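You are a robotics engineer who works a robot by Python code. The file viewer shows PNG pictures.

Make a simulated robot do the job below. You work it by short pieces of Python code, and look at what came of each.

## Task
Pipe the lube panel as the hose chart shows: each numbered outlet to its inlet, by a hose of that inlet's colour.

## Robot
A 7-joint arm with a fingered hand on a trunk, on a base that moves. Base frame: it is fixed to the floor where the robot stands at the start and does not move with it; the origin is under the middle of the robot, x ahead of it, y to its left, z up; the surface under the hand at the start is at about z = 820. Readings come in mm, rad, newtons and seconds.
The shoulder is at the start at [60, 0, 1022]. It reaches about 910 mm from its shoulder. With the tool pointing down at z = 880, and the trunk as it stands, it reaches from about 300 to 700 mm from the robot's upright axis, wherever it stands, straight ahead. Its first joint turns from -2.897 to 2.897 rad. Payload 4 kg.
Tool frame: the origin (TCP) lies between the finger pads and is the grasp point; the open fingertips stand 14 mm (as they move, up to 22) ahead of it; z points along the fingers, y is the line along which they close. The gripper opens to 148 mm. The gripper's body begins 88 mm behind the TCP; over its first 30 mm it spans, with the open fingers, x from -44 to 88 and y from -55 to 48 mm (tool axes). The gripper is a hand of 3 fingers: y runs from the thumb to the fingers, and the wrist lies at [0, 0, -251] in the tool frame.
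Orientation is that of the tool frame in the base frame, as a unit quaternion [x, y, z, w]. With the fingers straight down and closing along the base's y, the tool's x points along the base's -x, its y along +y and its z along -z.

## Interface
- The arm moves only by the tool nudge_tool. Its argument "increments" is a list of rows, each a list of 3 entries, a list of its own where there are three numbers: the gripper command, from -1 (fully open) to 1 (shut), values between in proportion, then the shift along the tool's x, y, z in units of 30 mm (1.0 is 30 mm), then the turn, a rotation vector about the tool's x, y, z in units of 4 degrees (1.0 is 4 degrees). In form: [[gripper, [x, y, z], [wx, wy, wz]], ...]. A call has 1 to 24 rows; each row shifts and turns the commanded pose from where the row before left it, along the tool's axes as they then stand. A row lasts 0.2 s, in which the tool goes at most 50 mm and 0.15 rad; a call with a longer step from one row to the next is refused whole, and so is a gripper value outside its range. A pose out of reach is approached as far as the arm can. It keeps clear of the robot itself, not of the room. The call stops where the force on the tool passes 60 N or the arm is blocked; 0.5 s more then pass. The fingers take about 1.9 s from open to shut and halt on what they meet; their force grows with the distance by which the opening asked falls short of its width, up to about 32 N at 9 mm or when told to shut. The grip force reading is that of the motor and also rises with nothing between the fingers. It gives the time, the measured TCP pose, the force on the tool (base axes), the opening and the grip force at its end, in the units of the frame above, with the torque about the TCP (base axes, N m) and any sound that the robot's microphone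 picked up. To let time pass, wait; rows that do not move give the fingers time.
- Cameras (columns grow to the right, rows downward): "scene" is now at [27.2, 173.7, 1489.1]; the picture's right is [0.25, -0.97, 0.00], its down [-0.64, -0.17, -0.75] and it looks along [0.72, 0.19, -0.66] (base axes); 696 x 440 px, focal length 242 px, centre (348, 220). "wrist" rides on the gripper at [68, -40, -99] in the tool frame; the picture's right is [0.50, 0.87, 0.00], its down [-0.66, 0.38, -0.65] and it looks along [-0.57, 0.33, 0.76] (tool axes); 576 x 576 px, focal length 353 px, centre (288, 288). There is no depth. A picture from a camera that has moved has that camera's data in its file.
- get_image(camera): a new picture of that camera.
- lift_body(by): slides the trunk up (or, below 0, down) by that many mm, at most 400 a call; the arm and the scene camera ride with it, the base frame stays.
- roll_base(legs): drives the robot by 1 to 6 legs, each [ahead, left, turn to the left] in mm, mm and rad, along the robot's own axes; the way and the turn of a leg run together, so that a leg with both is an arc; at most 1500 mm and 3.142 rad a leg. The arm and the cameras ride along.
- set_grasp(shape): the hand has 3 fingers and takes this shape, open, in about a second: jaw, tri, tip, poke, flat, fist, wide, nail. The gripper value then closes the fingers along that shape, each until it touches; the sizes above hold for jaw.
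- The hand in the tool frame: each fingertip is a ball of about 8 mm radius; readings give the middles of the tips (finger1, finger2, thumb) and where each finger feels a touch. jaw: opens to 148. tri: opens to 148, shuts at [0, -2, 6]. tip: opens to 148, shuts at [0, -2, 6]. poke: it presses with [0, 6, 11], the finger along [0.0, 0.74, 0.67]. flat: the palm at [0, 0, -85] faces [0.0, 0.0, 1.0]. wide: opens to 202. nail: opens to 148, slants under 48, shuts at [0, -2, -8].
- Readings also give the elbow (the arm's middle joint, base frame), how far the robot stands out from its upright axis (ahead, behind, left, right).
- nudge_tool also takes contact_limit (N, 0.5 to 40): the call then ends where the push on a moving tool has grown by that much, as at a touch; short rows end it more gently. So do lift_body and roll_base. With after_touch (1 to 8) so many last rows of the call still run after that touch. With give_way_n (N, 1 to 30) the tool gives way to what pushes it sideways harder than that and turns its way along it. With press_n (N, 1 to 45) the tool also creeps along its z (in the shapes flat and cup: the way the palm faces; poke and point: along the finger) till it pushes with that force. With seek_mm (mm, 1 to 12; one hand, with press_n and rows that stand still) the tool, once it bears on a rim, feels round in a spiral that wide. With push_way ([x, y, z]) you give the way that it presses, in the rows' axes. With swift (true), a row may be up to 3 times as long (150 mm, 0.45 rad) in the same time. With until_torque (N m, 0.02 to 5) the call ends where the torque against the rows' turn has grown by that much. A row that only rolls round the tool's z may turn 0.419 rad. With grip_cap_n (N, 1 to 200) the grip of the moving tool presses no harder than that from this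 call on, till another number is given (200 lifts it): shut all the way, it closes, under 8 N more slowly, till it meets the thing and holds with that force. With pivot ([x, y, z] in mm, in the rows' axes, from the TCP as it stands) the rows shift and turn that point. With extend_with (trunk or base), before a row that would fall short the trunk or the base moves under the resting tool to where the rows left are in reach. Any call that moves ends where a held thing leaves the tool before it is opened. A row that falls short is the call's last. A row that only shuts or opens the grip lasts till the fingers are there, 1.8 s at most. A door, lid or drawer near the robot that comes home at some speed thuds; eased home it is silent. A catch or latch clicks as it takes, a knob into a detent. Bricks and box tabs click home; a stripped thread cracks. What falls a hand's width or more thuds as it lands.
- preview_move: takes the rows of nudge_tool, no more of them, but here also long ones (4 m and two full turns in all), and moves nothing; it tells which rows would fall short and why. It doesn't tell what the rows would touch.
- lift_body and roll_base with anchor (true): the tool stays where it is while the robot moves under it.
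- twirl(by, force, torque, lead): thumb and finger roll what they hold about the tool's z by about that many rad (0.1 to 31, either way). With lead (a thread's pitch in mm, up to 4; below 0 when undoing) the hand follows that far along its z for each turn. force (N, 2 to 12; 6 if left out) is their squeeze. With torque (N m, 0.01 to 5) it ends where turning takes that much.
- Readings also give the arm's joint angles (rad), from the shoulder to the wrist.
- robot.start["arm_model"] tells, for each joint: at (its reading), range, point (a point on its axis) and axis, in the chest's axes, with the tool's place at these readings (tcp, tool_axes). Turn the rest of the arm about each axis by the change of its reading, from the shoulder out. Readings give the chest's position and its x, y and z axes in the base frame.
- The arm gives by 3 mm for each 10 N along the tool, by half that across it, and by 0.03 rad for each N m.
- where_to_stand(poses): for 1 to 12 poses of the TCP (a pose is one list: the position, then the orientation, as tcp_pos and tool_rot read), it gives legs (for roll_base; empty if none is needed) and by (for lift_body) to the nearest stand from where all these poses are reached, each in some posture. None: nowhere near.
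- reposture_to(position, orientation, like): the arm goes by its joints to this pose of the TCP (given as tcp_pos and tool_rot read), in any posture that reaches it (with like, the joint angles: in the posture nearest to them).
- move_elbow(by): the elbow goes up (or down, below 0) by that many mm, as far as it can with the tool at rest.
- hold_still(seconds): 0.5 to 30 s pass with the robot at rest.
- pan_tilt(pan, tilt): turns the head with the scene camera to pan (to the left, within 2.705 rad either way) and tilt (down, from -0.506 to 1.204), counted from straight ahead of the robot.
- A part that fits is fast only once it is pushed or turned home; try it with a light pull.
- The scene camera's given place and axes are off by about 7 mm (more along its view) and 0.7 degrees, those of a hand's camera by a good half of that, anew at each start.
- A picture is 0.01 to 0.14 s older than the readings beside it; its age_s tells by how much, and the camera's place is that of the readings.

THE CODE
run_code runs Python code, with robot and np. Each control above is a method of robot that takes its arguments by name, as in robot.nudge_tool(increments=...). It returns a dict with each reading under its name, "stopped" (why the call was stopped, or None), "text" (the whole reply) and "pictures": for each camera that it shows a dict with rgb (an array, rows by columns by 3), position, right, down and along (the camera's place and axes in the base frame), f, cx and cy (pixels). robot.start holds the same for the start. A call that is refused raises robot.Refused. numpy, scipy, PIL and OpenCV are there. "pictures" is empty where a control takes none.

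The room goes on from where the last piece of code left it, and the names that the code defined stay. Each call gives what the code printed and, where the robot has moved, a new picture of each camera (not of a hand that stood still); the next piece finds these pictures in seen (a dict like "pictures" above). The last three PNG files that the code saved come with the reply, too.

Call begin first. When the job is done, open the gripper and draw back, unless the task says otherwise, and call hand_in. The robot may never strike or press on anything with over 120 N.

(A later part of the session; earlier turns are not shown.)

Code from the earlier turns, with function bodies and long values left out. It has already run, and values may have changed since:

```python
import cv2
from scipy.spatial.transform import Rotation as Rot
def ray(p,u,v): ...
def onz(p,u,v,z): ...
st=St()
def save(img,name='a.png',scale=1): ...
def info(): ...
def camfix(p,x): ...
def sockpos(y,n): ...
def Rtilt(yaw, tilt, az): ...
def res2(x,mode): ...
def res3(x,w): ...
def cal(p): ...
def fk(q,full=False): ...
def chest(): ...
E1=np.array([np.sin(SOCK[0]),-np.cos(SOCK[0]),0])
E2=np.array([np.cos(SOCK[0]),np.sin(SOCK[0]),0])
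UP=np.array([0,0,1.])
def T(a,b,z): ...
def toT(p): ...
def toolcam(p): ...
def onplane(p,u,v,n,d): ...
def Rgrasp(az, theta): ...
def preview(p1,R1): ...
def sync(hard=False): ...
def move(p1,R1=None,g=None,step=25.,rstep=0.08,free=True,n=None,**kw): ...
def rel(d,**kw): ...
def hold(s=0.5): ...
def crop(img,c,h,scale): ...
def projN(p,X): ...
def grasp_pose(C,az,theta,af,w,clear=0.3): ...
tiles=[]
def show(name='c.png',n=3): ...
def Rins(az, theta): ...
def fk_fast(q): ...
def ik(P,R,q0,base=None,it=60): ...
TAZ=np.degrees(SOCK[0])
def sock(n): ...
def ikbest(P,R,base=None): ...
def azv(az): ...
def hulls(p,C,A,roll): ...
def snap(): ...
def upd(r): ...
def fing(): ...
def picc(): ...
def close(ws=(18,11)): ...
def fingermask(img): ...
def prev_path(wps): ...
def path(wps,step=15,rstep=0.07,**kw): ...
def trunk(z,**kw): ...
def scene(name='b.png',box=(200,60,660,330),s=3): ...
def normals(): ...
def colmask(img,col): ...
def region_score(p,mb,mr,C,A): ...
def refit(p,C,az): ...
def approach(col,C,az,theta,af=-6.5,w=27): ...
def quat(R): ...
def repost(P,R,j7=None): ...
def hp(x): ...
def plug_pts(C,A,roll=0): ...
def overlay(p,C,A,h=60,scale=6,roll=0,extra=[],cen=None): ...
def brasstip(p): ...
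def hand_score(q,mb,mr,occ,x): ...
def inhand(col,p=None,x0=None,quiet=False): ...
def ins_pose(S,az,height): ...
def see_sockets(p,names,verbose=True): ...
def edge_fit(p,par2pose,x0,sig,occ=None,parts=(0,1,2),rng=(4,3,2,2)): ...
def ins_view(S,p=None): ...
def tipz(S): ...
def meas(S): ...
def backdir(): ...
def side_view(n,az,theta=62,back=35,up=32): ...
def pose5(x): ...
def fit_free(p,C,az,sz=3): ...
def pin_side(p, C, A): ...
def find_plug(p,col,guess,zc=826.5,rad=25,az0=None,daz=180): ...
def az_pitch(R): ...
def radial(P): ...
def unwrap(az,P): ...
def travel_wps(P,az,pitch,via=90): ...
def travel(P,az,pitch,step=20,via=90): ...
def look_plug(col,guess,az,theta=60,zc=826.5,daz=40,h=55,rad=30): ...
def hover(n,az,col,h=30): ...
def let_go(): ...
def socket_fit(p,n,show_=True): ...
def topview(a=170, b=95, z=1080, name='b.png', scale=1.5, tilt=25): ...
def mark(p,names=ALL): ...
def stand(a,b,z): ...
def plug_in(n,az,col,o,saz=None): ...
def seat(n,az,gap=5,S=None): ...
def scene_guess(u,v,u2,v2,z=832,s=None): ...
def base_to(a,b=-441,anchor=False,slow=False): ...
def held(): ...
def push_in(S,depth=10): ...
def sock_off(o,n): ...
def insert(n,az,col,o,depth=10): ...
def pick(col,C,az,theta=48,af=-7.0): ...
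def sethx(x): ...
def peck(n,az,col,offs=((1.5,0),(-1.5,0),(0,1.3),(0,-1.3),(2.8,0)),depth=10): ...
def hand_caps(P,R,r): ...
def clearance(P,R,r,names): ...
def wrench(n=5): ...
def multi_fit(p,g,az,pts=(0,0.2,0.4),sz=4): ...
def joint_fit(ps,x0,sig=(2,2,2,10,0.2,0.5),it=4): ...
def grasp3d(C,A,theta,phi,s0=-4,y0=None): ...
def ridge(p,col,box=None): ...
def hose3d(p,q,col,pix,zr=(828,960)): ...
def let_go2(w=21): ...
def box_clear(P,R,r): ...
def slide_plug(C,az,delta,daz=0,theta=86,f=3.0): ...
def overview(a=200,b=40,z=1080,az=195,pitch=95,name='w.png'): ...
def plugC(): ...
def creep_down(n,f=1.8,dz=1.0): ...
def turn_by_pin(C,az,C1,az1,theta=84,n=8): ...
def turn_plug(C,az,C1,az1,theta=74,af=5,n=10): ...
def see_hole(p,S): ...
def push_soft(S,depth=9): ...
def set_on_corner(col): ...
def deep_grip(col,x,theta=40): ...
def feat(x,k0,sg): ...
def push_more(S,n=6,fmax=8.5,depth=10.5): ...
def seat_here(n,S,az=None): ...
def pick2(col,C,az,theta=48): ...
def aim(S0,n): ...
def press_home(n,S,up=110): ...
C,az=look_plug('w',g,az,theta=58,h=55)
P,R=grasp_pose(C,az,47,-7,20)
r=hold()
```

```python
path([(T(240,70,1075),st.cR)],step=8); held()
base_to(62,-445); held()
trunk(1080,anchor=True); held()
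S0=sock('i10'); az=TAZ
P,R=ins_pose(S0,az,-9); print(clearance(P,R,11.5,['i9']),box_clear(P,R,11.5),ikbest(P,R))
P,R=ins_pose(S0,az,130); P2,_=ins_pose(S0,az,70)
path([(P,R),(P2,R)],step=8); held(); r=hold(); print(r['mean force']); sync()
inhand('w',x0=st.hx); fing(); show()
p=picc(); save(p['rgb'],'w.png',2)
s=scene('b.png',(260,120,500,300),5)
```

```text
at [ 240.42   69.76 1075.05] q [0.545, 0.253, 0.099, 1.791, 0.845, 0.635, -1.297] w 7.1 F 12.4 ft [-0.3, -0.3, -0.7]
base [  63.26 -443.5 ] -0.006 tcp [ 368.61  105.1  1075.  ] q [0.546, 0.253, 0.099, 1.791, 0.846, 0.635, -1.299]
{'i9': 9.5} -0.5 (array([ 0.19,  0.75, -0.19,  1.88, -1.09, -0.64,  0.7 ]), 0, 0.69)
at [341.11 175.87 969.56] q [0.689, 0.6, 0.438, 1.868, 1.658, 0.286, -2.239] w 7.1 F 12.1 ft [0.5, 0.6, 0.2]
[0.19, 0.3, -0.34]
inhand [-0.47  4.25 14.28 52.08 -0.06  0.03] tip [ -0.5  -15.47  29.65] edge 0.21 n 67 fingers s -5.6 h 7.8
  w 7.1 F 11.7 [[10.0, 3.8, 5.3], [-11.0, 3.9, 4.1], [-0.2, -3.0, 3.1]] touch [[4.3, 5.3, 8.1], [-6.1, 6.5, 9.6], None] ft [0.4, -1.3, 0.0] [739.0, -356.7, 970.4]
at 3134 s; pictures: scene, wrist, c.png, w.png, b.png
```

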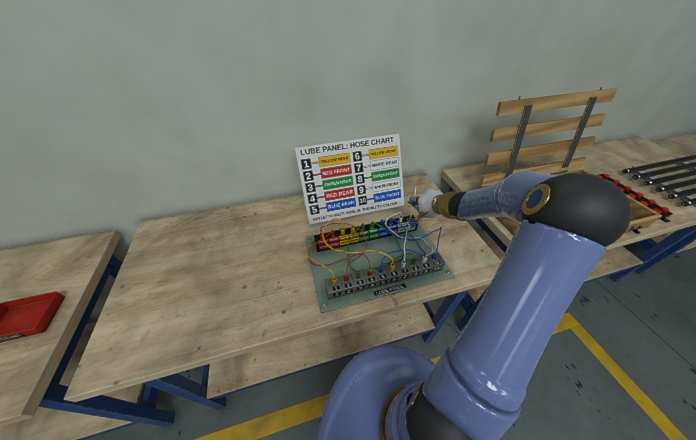

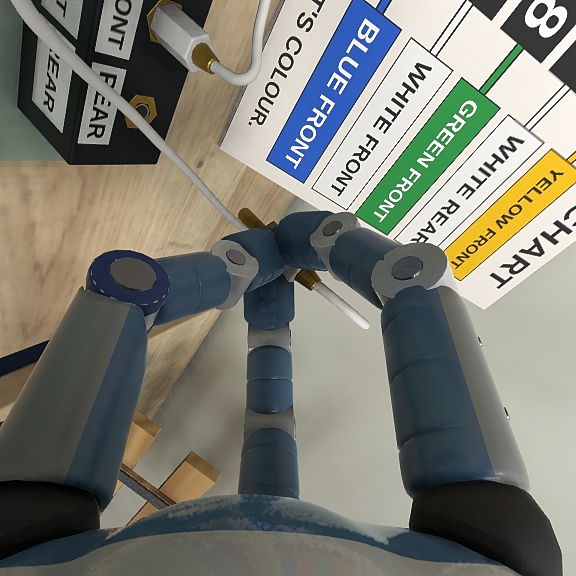

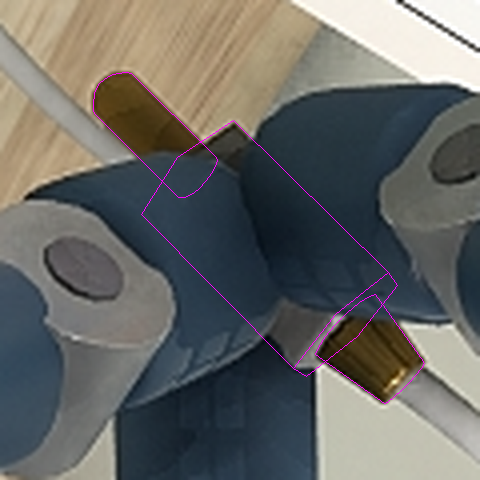

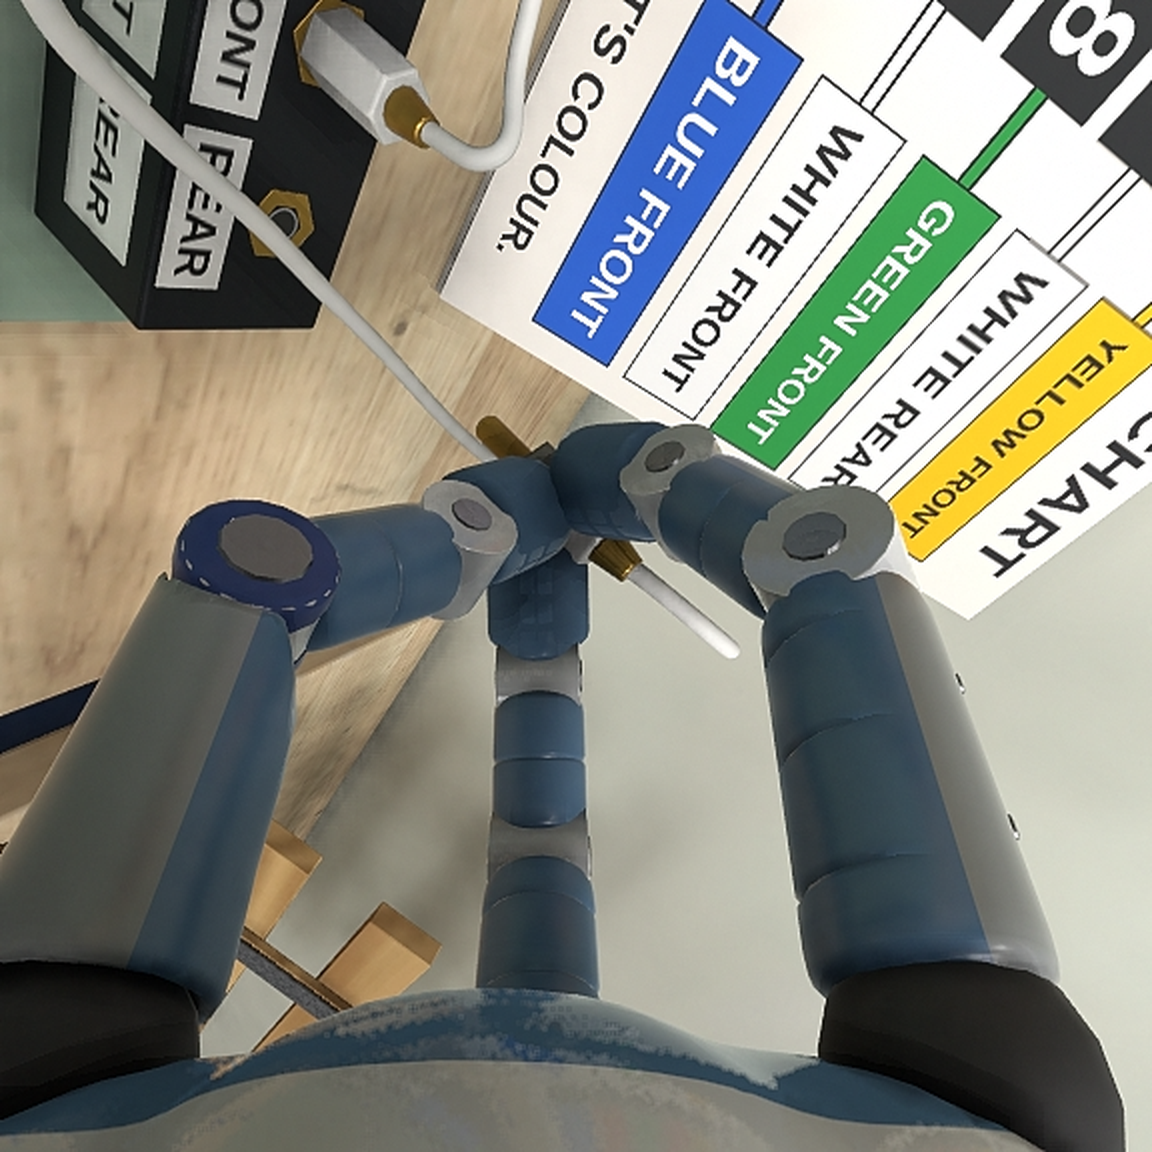

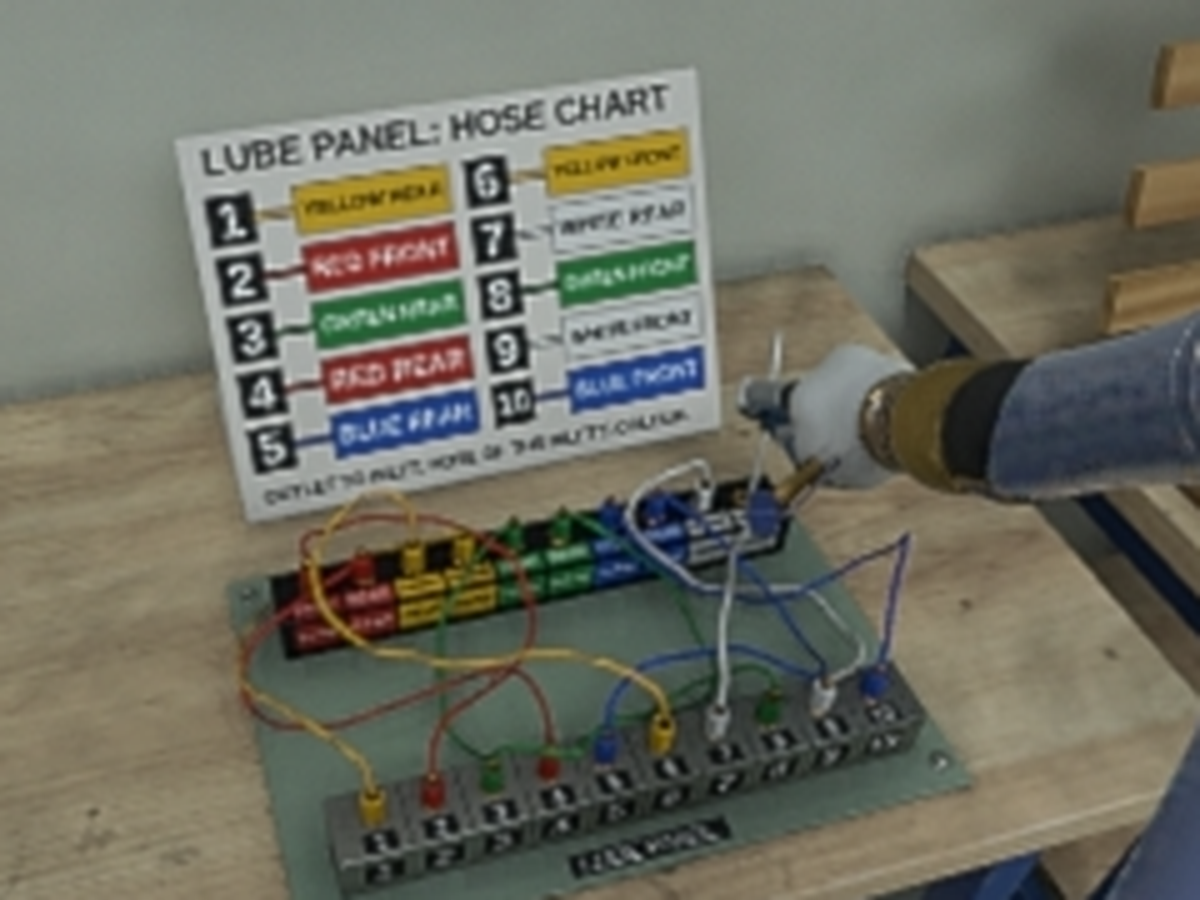

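```python
print('cam',toT(p['position']))
from PIL import Image, ImageDraw
im=Image.fromarray(np.ascontiguousarray(s['rgb'][170:290,360:470])).resize((110*9,120*9),Image.BICUBIC); dr=ImageDraw.Draw(im)
def projS(s,X):
    d=X-s['position']; z=d@s['along']; return s['cx']+s['f']*(d@s['right'])/z, s['cy']+s['f']*(d@s['down'])/z
for (u,v),c in zip([(30,25),(85,72),(140,122),(185,168),(228,213)],['red','lime','cyan','magenta','yellow']):
    o_,d=ray(p,u,v); d=d/np.linalg.norm(d)
    for t in range(80,220,20):
        X=o_+d*t; uu,vv=projS(s,X-E1*10); x,y=(uu-360)*9,(vv-170)*9; dr.ellipse([x-3,y-3,x+3,y+3],fill=c); dr.text((x+4,y),str(t),fill=c)
    print(c,[tuple(np.round(toT(o_+d*t))) for t in (100,120,140,160,180)].__repr__().replace('np.float64',''))
for n in ['o7','o9','i9','i10','o10']:
    uu,vv=projS(s,sock(n)-E1*10); x,y=(uu-360)*9,(vv-170)*9; dr.ellipse([x-4,y-4,x+4,y+4],outline='white')
im.save('a.png')
```

```text
cam [ 269.54   73.55 1004.66]
red [((300.0), (117.0), (920.0)), ((306.0), (125.0), (903.0)), ((312.0), (134.0), (886.0)), ((319.0), (143.0), (869.0)), ((325.0), (151.0), (852.0))]
lime [((304.0), (125.0), (926.0)), ((311.0), (135.0), (910.0)), ((318.0), (145.0), (895.0)), ((325.0), (156.0), (879.0)), ((332.0), (166.0), (863.0))]
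cyan [((309.0), (134.0), (935.0)), ((317.0), (146.0), (921.0)), ((325.0), (158.0), (907.0)), ((333.0), (170.0), (894.0)), ((341.0), (182.0), (880.0))]
magenta [((314.0), (141.0), (946.0)), ((323.0), (155.0), (934.0)), ((332.0), (168.0), (923.0)), ((341.0), (182.0), (911.0)), ((350.0), (195.0), (899.0))]
yellow [((319.0), (148.0), (959.0)), ((329.0), (163.0), (950.0)), ((339.0), (177.0), (941.0)), ((349.0), (192.0), (932.0)), ((358.0), (207.0), (923.0))]
at 3134 s; pictures: a.png
```

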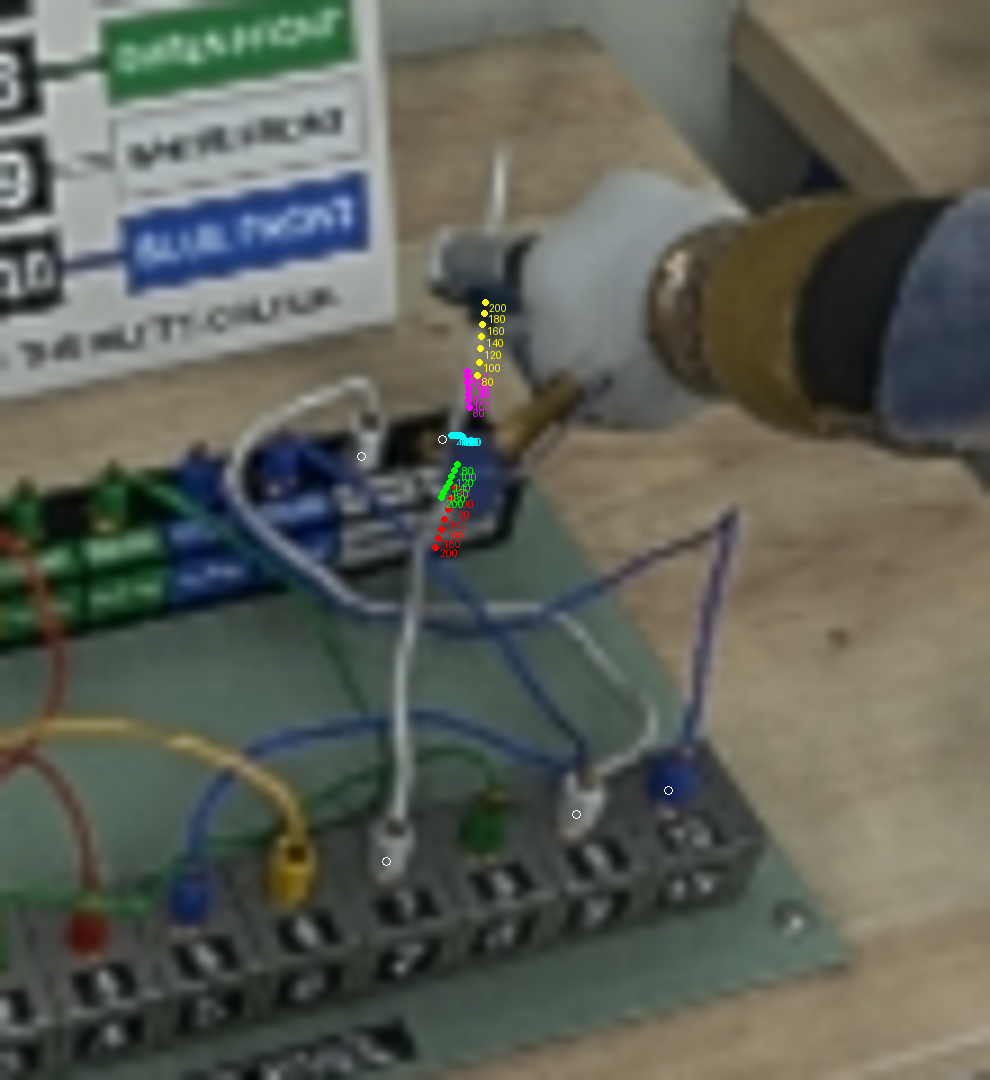

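```python
P,R=ins_pose(S0,az,85)
def tilt(R,deg): return Rot.from_rotvec(E2*np.radians(deg)).as_matrix()@R
Rt=tilt(R,-28); print('tail dir',toT(-Rt@st.A+T(0,0,0)))
path([(P-E1*40+UP*10,Rt)],step=6,rstep=0.05); held(); hold(1); tiles.append(picc()['rgb'])
path([(P+E1*10,Rt)],step=6,rstep=0.05); hold(); tiles.append(picc()['rgb'])
P,R=ins_pose(S0,az,60)
path([(P+E1*8,tilt(R,-10))],step=5,rstep=0.05); held(); hold(); sync(); tiles.append(picc()['rgb']); show()
s=scene('b.png',(340,160,480,290),7)
```

```text
tail dir [-0.47  0.    0.88]
at [301.55 176.18 994.33] q [-0.412, 0.517, -0.634, 2.077, 2.597, 0.459, -3.028] w 7.1 F 11.6 ft [-0.2, -0.2, 0.5]
at [351.54 176.26 984.51] q [-0.459, 0.689, -0.873, 1.998, 2.349, 0.634, -2.698] w 7.1 F 12.0 ft [-0.2, -0.3, 0.2]
at [349.6  176.63 959.37] q [-0.236, 0.693, -0.707, 1.909, 2.046, 0.731, -2.299] w 7.1 F 12.2 ft [0.7, 0.2, 0.3]
at 3143 s; pictures: scene, wrist, c.png, b.png
```

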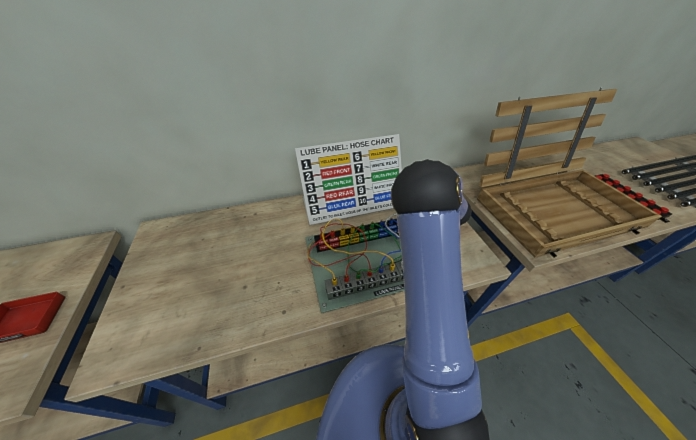

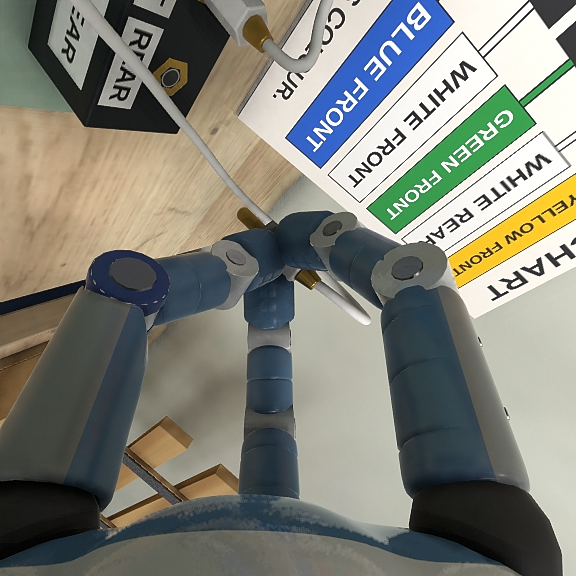

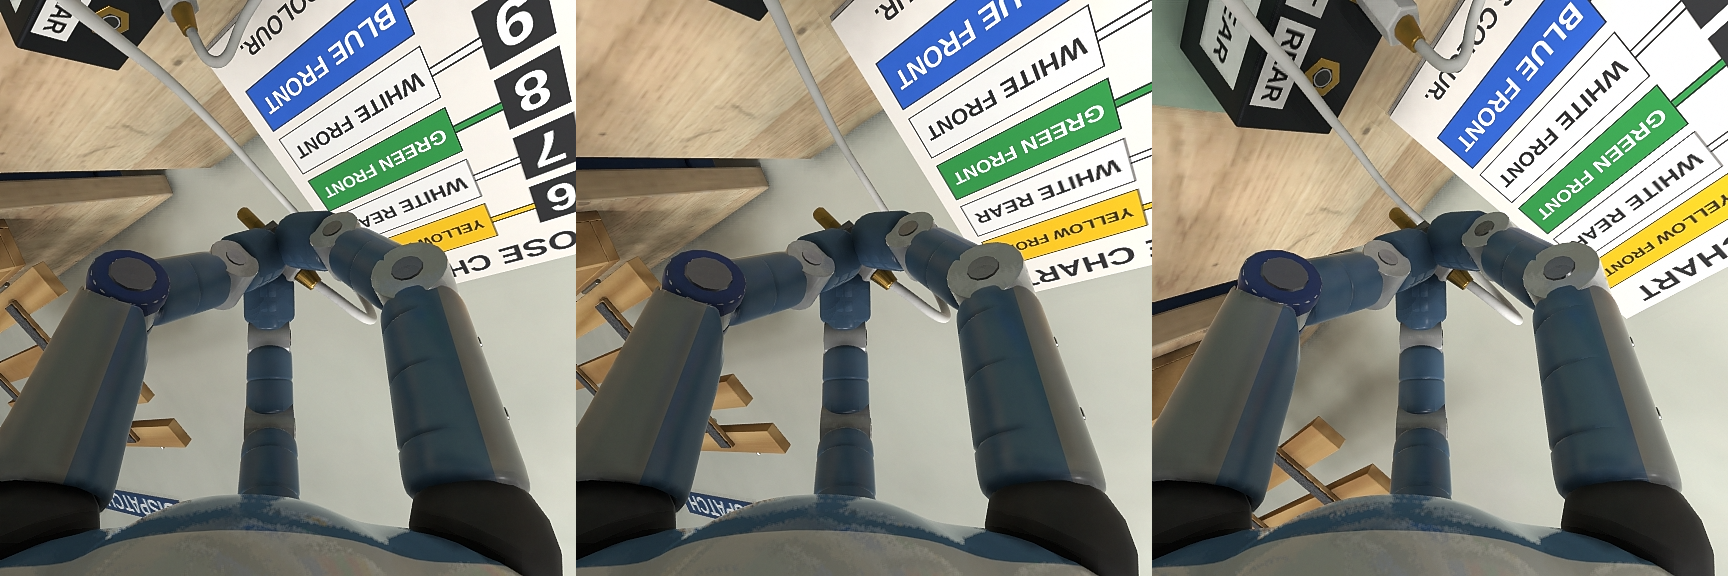

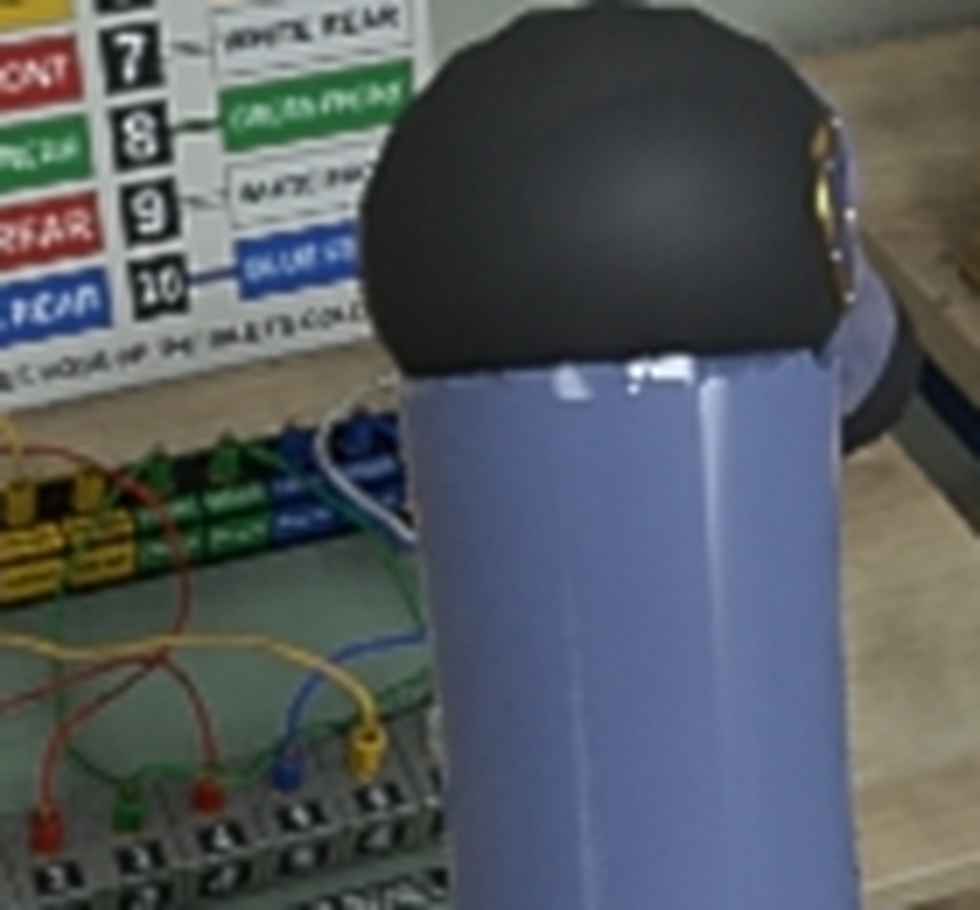

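```python
P,R=ins_pose(S0+E1*62,az,65); P2,_=ins_pose(S0+E1*62,az,30); P3,_=ins_pose(S0+E1*62,az,7)
path([(P,R),(P2,R)],step=6,rstep=0.05); held(); r=hold(); print(r['mean force']); sync(); tiles.append(picc()['rgb'])
r=move(P3,step=4,contact_limit=3); held(); r=hold(); print(r['mean force']); sync(); tiles.append(picc()['rgb']); show(n=2)
```

```text
at [403.68 176.11 929.35] q [-0.005, 0.838, -0.639, 1.712, 1.888, 0.901, -2.082] w 7.1 F 11.5 ft [-0.6, 0.0, -0.1]
[-0.2, -0.17, -0.39]
[0.02, -0.16, -0.3]
at 3149 s; pictures: scene, wrist, c.png
```

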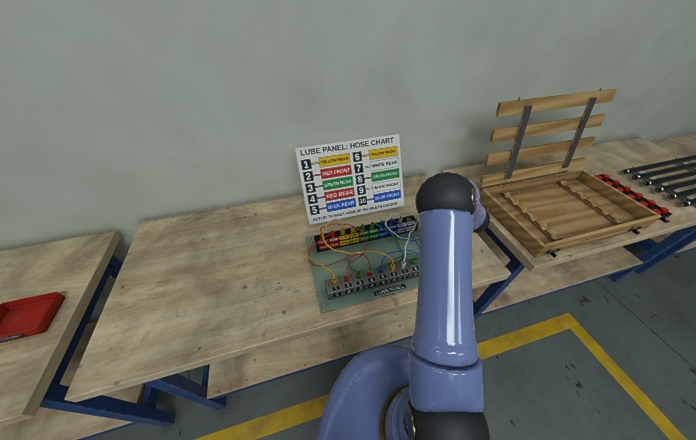

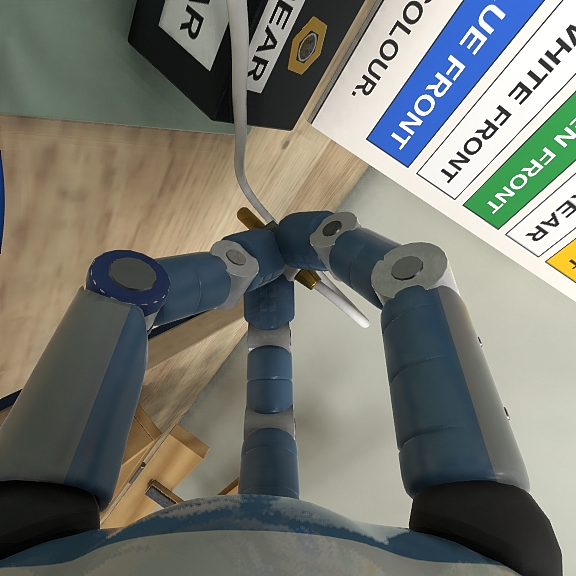

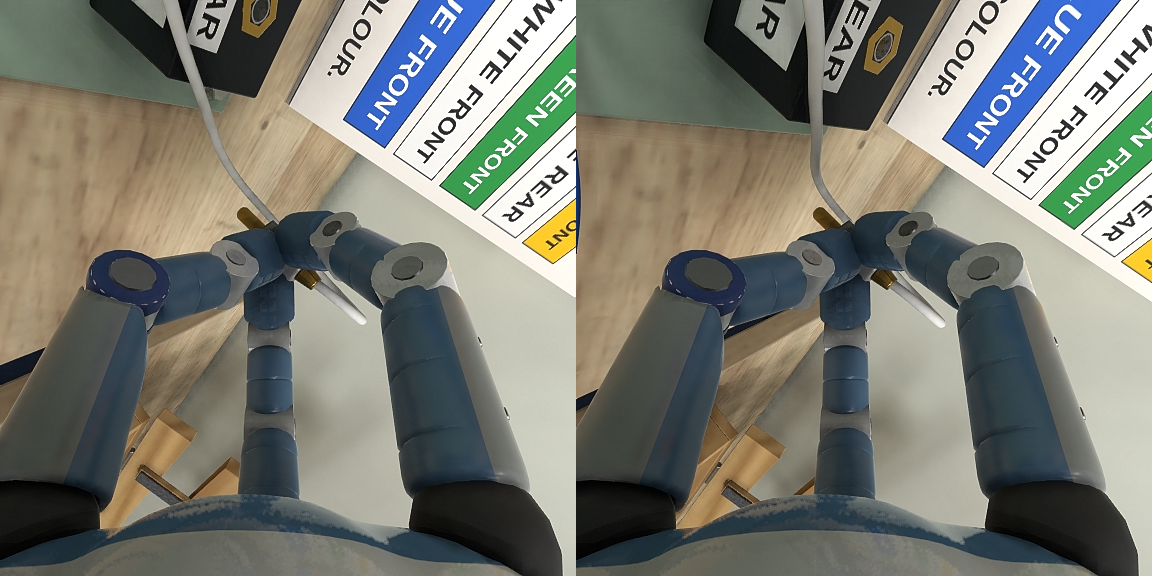

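```python
p=picc(); save(p['rgb'][0:340,170:400],'w.png',4)
g=cv2.cvtColor(np.ascontiguousarray(p['rgb']),cv2.COLOR_RGB2HSV).astype(float)
for v in (10,40,70,100,120,140,160,180):
    print(v,' '.join('%d/%d'%(g[v,u,1],g[v,u,2]) for u in range(226,254,1)))
C_,A_,_=hp(st.hx); X=st.cp+st.cR@(C_-A_*26); print('tail dist',np.linalg.norm(X-p['position']),(X-p['position'])@p['along'],'cam',toT(p['position']))
for (u,v) in [(238,10),(240,70),(241,120),(239,160),(243,185),(258,207)]:
    o_,d=ray(p,u,v); d=d/(d@p['along']); print((u,v),[tuple(int(x) for x in toT(o_+d*t)) for t in (60,80,100,120,140,160)])
```

```text
10 19/132 23/123 27/123 24/137 23/142 21/145 21/148 21/149 17/149 15/149 15/152 14/151 12/151 12/153 12/155 13/157 13/157 12/155 11/156 13/155 11/161 16/79 0/0 51/15 60/17 57/18 48/16 55/14
40 45/17 57/18 59/13 64/12 227/9 24/136 29/131 26/136 24/139 22/142 20/143 19/146 17/147 17/149 17/151 15/151 15/153 15/155 13/156 13/154 15/153 14/143 11/145 64/12 43/12 13/102 12/148 15/137
70 64/16 64/16 48/16 20/13 30/17 227/9 27/133 32/127 32/129 27/131 25/135 23/136 20/137 20/139 18/141 18/143 16/143 18/144 19/145 18/143 16/141 14/130 12/153 9/169 9/136 14/91 30/34 68/15
100 0/11 32/8 17/15 16/16 0/14 128/6 35/51 30/103 31/107 27/112 24/117 23/123 24/125 20/127 20/130 17/133 15/135 15/138 15/139 14/129 10/74 18/14 11/24 10/26 11/23 10/25 9/28 19/27
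120 0/14 20/13 0/13 20/13 12/21 0/18 17/15 182/7 30/92 33/99 31/107 27/113 26/117 23/122 21/121 19/122 17/123 16/124 16/126 13/114 12/109 48/16 10/26 10/26 10/25 9/27 9/27 19/27
140 85/114 91/109 91/115 94/114 93/115 92/114 87/120 80/128 68/128 59/103 41/107 35/110 31/108 28/110 26/109 26/109 25/111 23/110 23/110 31/124 59/122 67/156 77/155 76/158 73/165 74/163 74/162 77/160
160 84/136 84/137 80/146 78/153 79/152 83/145 78/148 65/158 69/107 46/110 37/110 36/107 31/106 28/102 28/100 29/98 30/95 40/114 50/157 64/171 72/170 71/175 74/173 72/174 74/170 76/164 72/173 68/179
180 75/166 74/168 76/165 74/168 75/169 75/171 76/172 76/172 75/174 71/175 61/181 62/127 41/113 26/120 19/119 17/120 17/120 17/121 17/123 22/141 51/106 48/187 63/177 69/177 68/179 71/175 74/170 73/175
tail dist 137.3103893901894 136.3540496862037 cam [332.38  74.31 941.41]
(238, 10) [(339, 131, 890), (341, 150, 873), (344, 169, 856), (346, 188, 839), (349, 207, 822), (351, 226, 805)]
(240, 70) [(346, 128, 897), (350, 146, 883), (355, 164, 868), (359, 183, 854), (364, 201, 839), (368, 219, 825)]
(241, 120) [(351, 126, 903), (357, 143, 891), (364, 160, 878), (370, 178, 866), (377, 195, 853), (383, 212, 841)]
(239, 160) [(356, 124, 908), (364, 140, 897), (372, 157, 886), (379, 174, 875), (387, 190, 864), (395, 207, 853)]
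(243, 185) [(358, 123, 911), (367, 139, 902), (376, 156, 892), (384, 172, 882), (393, 188, 872), (402, 205, 862)]
(258, 207) [(359, 123, 916), (368, 140, 907), (378, 156, 899), (387, 172, 891), (396, 189, 882), (405, 205, 874)]
at 3149 s; pictures: w.png
```

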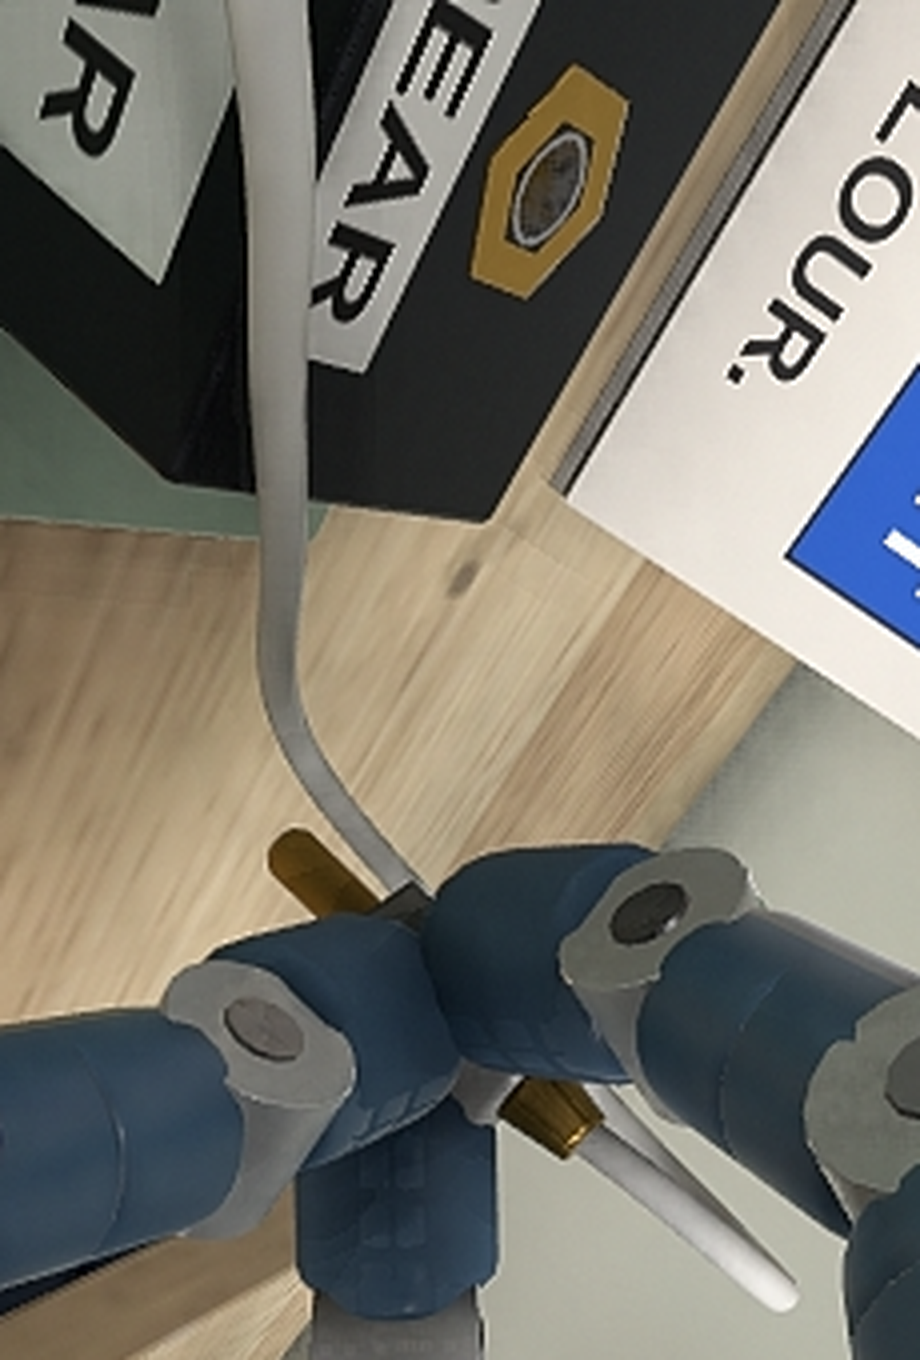

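```python
print('chart corner',toT(onz(p,313,122,822)))
W=[(400,225,14),(365,242,16),(328,240,18)]
for a,b,h in W+[(335,215,14)]:
    P,R=ins_pose(T(a,b,868.8),az,h); print(a,b,clearance(P,R,11.5,['i9','i8']),box_clear(P,R,11.5),prev_path([(P,R)]))
for a,b,h in W:
    P,R=ins_pose(T(a,b,868.8),az,h); r=move(P,R,step=5,contact_limit=3); held(); r=hold(); print(toT(st.cp),r['mean force']); sync(); tiles.append(picc()['rgb'])
show()
```

```text
chart corner [387.2  315.68 822.  ]
400 225 {'i9': 64.7, 'i8': 94.4} 33.8 True
365 242 {'i9': 45.5, 'i8': 66.5} 23.0 True
328 240 {'i9': 11.3, 'i8': 46.9} 25.0 True
335 215 {'i9': 15.9, 'i8': 44.0} 22.5 True
[399.62 211.48 913.08] [-0.02, 0.58, -0.15]
[364.58 227.91 915.32] [-0.17, -0.06, -0.45]
[327.52 226.13 917.36] [0.16, -0.05, -0.2]
at 3157 s; pictures: scene, wrist, c.png
```

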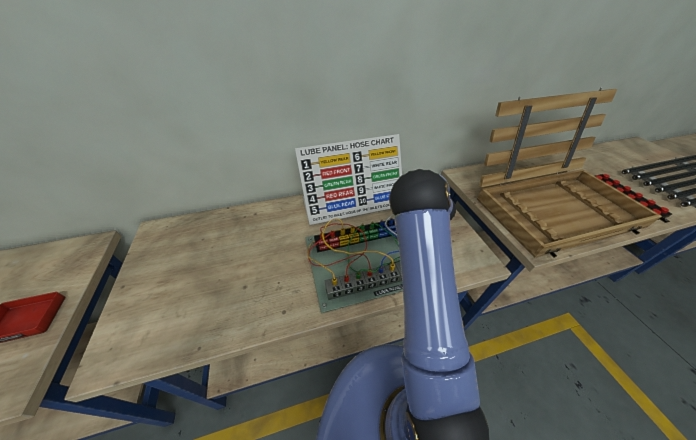

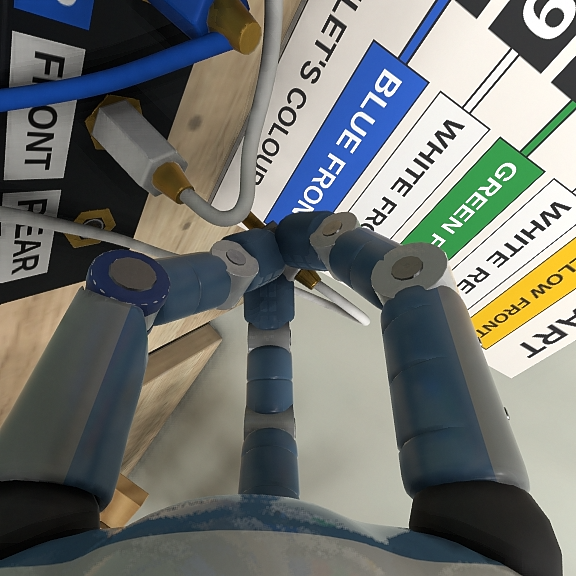

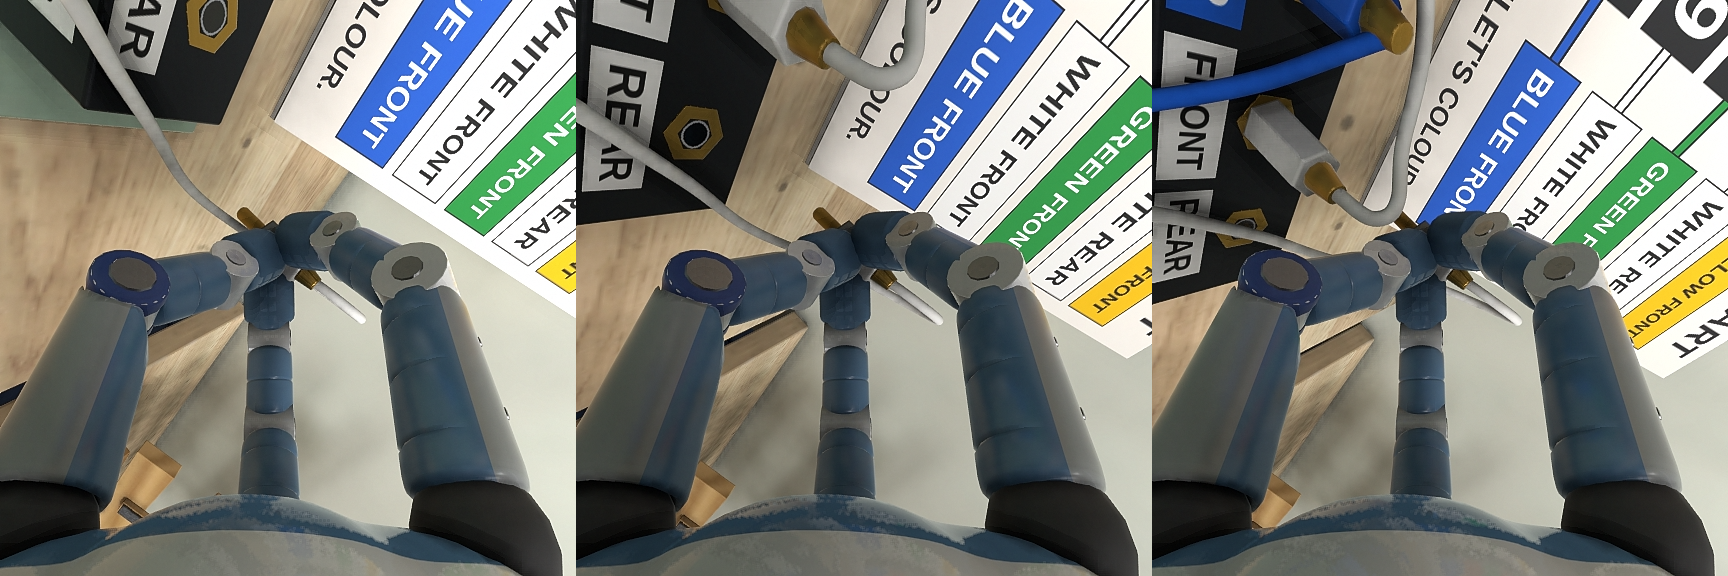

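```python
R=st.cR
path([(T(345,215,960),R),(T(335,170,1070),R)],step=8); held()
base_to(10,-520); held()
path([(T(240,-15,1105),Rgrasp(195,132))],step=8,rstep=0.06); held(); hold(); sync()
inhand('w',x0=st.hx); fing(); show()
s=scene('b.png',(290,120,530,300),5)
```

```text
at [ 334.67  169.86 1070.02] q [-0.227, 0.452, -0.719, 1.824, 1.536, 0.74, -1.738] w 7.1 F 12.2 ft [-0.2, 0.5, -0.2]
base [  10.38 -519.71] 0.003 tcp [ 277.78   96.13 1070.3 ] q [-0.225, 0.454, -0.719, 1.822, 1.538, 0.74, -1.738]
at [ 240.9   -15.46 1105.1 ] q [-0.447, 0.059, -0.853, 2.035, 0.862, 0.628, -1.255] w 7.1 F 11.4 ft [-0.1, -0.5, 0.2]
inhand [-0.44  4.11 14.6  53.81  0.23  0.03] tip [ -0.34 -16.07  29.36] edge 0.12 n 68 fingers s -5.6 h 8.1
  w 7.1 F 12.0 [[10.0, 3.8, 5.3], [-11.0, 3.9, 4.1], [-0.2, -3.0, 3.1]] touch [[5.8, 5.0, 9.0], [-6.3, 5.2, 9.9], None] ft [0.3, 0.3, 0.2] [528.1, -312.8, 1105.7]
at 3168 s; pictures: scene, wrist, c.png, b.png
```

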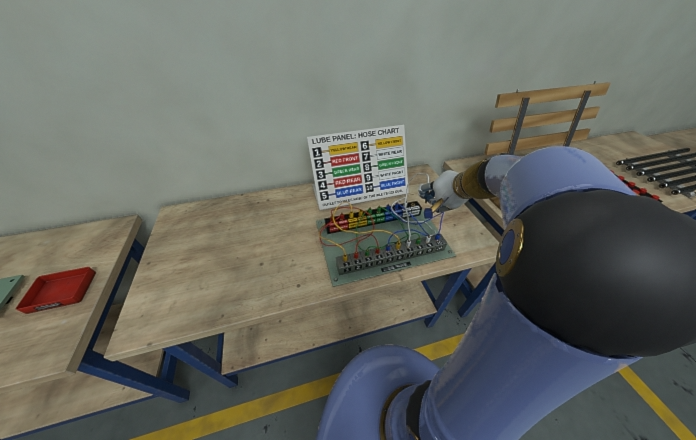

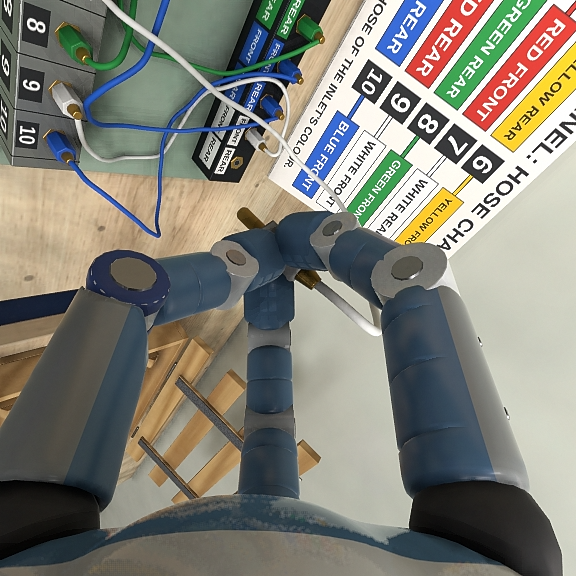

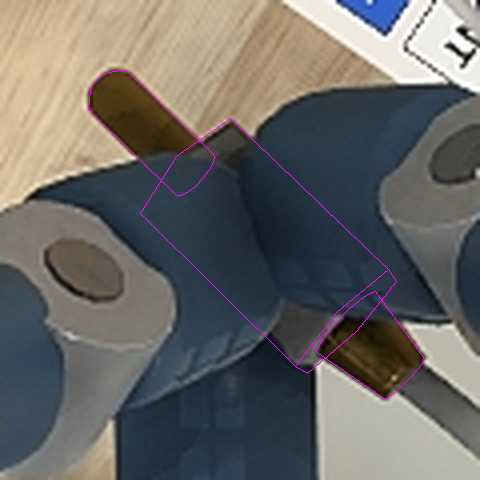

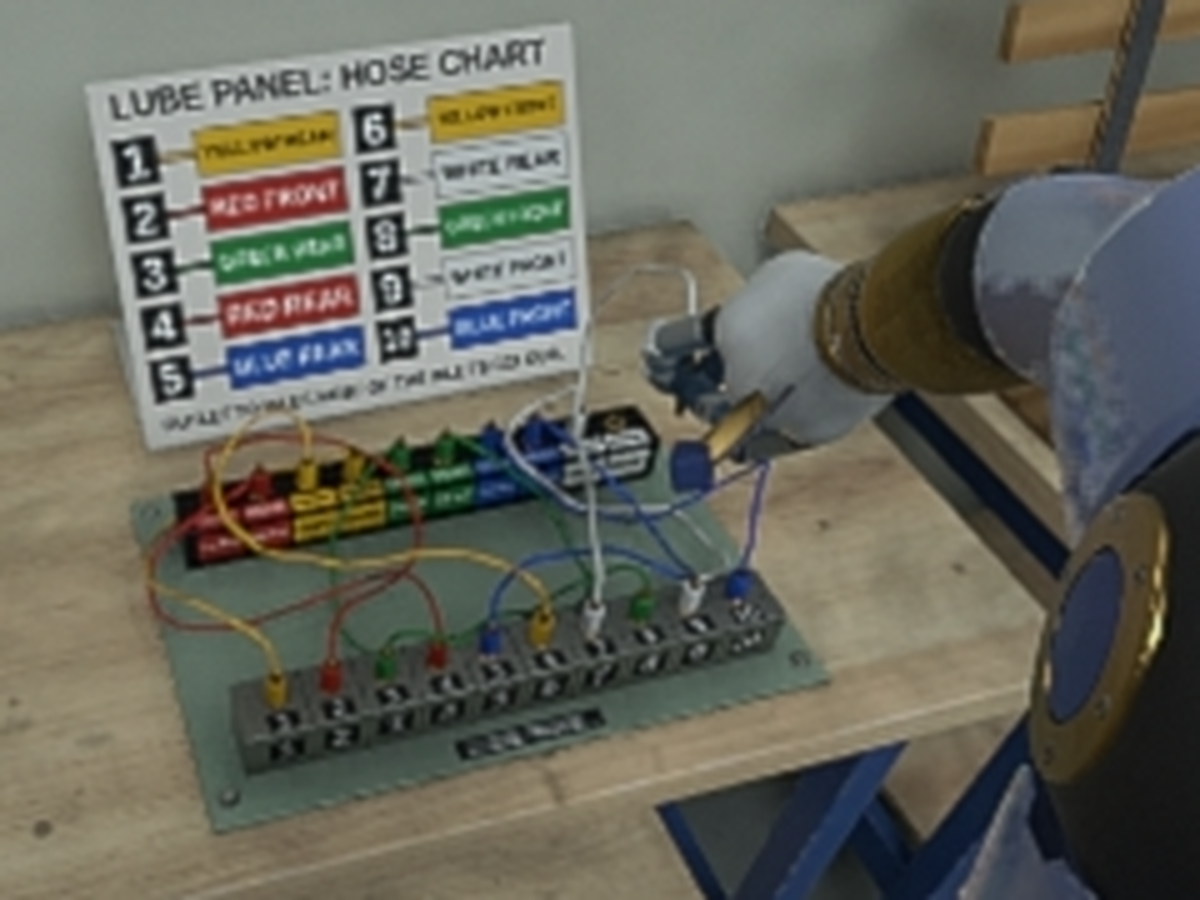

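```python
path([(T(340,-45,1080),Rgrasp(215,134)),(T(455,-25,1020),Rgrasp(238,136))],step=8,rstep=0.06); held(); r=hold(); print(r['mean force']); sync()
inhand('w',x0=st.hx); fing(); show()
s=scene('b.png',(290,120,560,300),4)
```

```text
at [ 454.73  -25.14 1020.26] q [0.56, 1.061, -0.637, 0.801, 1.271, 1.759, -2.011] w 7.1 F 11.6 ft [-0.2, 0.0, -0.2]
[-0.33, 0.17, 0.17]
inhand [-0.41  4.07 14.49 53.8   0.41  0.03] tip [ -0.23 -16.1   29.26] edge 0.01 n 68 fingers s -5.6 h 8.0
  w 7.1 F 12.4 [[10.0, 3.8, 5.3], [-11.0, 3.9, 4.1], [-0.2, -3.0, 3.1]] touch [[5.0, 5.0, 9.2], [-6.3, 5.1, 11.2], None] ft [-0.1, -0.2, -0.3] [576.6, -521.4, 1019.8]
at 3176 s; pictures: scene, wrist, c.png, b.png
```

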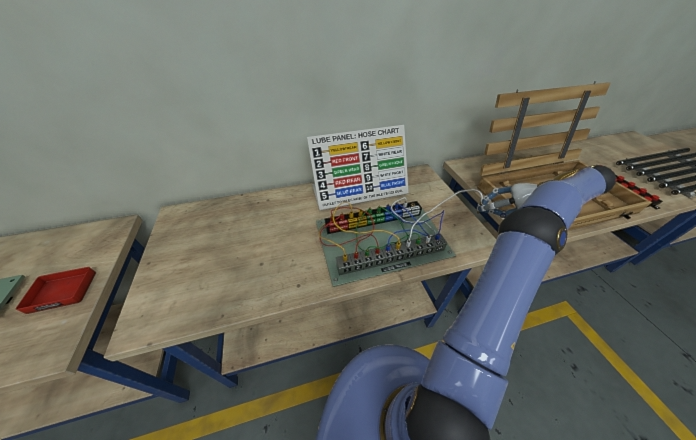

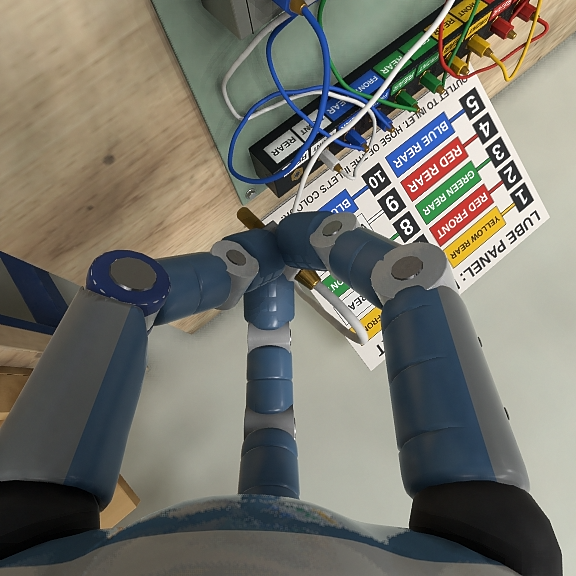

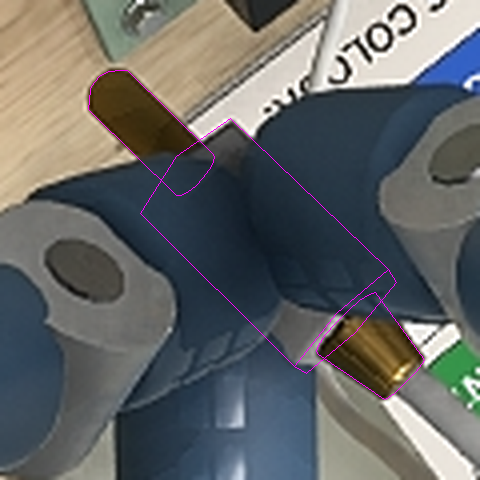

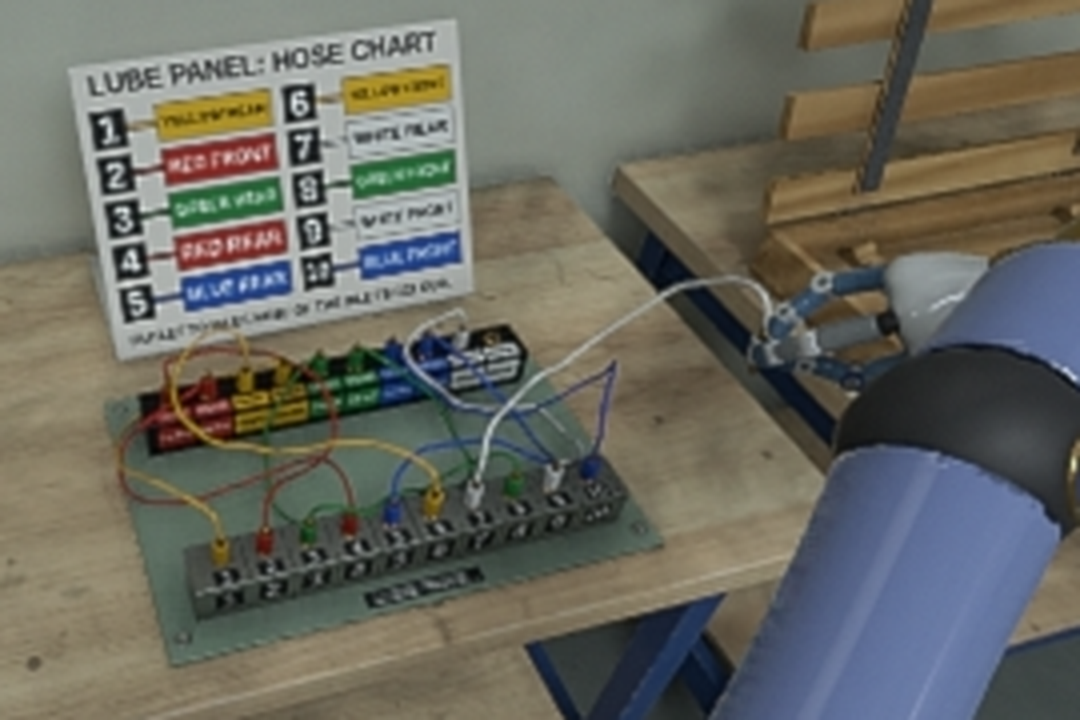

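```python
base_to(130,-450,anchor=True); held()
az=TAZ+38
P,R=ins_pose(S0,az,-9); print(clearance(P,R,11.5,['i9']),box_clear(P,R,11.5),ikbest(P,R))
P1,R=ins_pose(T(440,120,868.8),az+5,105); P2,_=ins_pose(T(395,185,868.8),az+5,75)
path([(P1,R),(P2,R)],step=8,rstep=0.06); held(); r=hold(); print(r['mean force']); sync()
tiles.append(picc()['rgb']); show()
s=scene('b.png',(260,130,530,310),4)
```

```text
base [ 133.64 -449.08] -0.002 tcp [ 455.58  -25.83 1020.2 ] q [0.272, 0.644, -0.74, 1.653, 1.122, 1.566, -2.361]
{'i9': 18.7} -0.7 (array([ 0.89,  1.07,  0.77,  1.53,  0.5 ,  0.6 , -1.85]), 0, 0.99)
at [404.24 174.43 974.48] q [0.182, 0.944, -0.536, 1.257, 1.41, 1.436, -2.11] w 7.1 F 12.6 ft [-0.2, 0.5, 0.6]
[-0.01, -0.09, 0.03]
at 3187 s; pictures: scene, wrist, c.png, b.png
```

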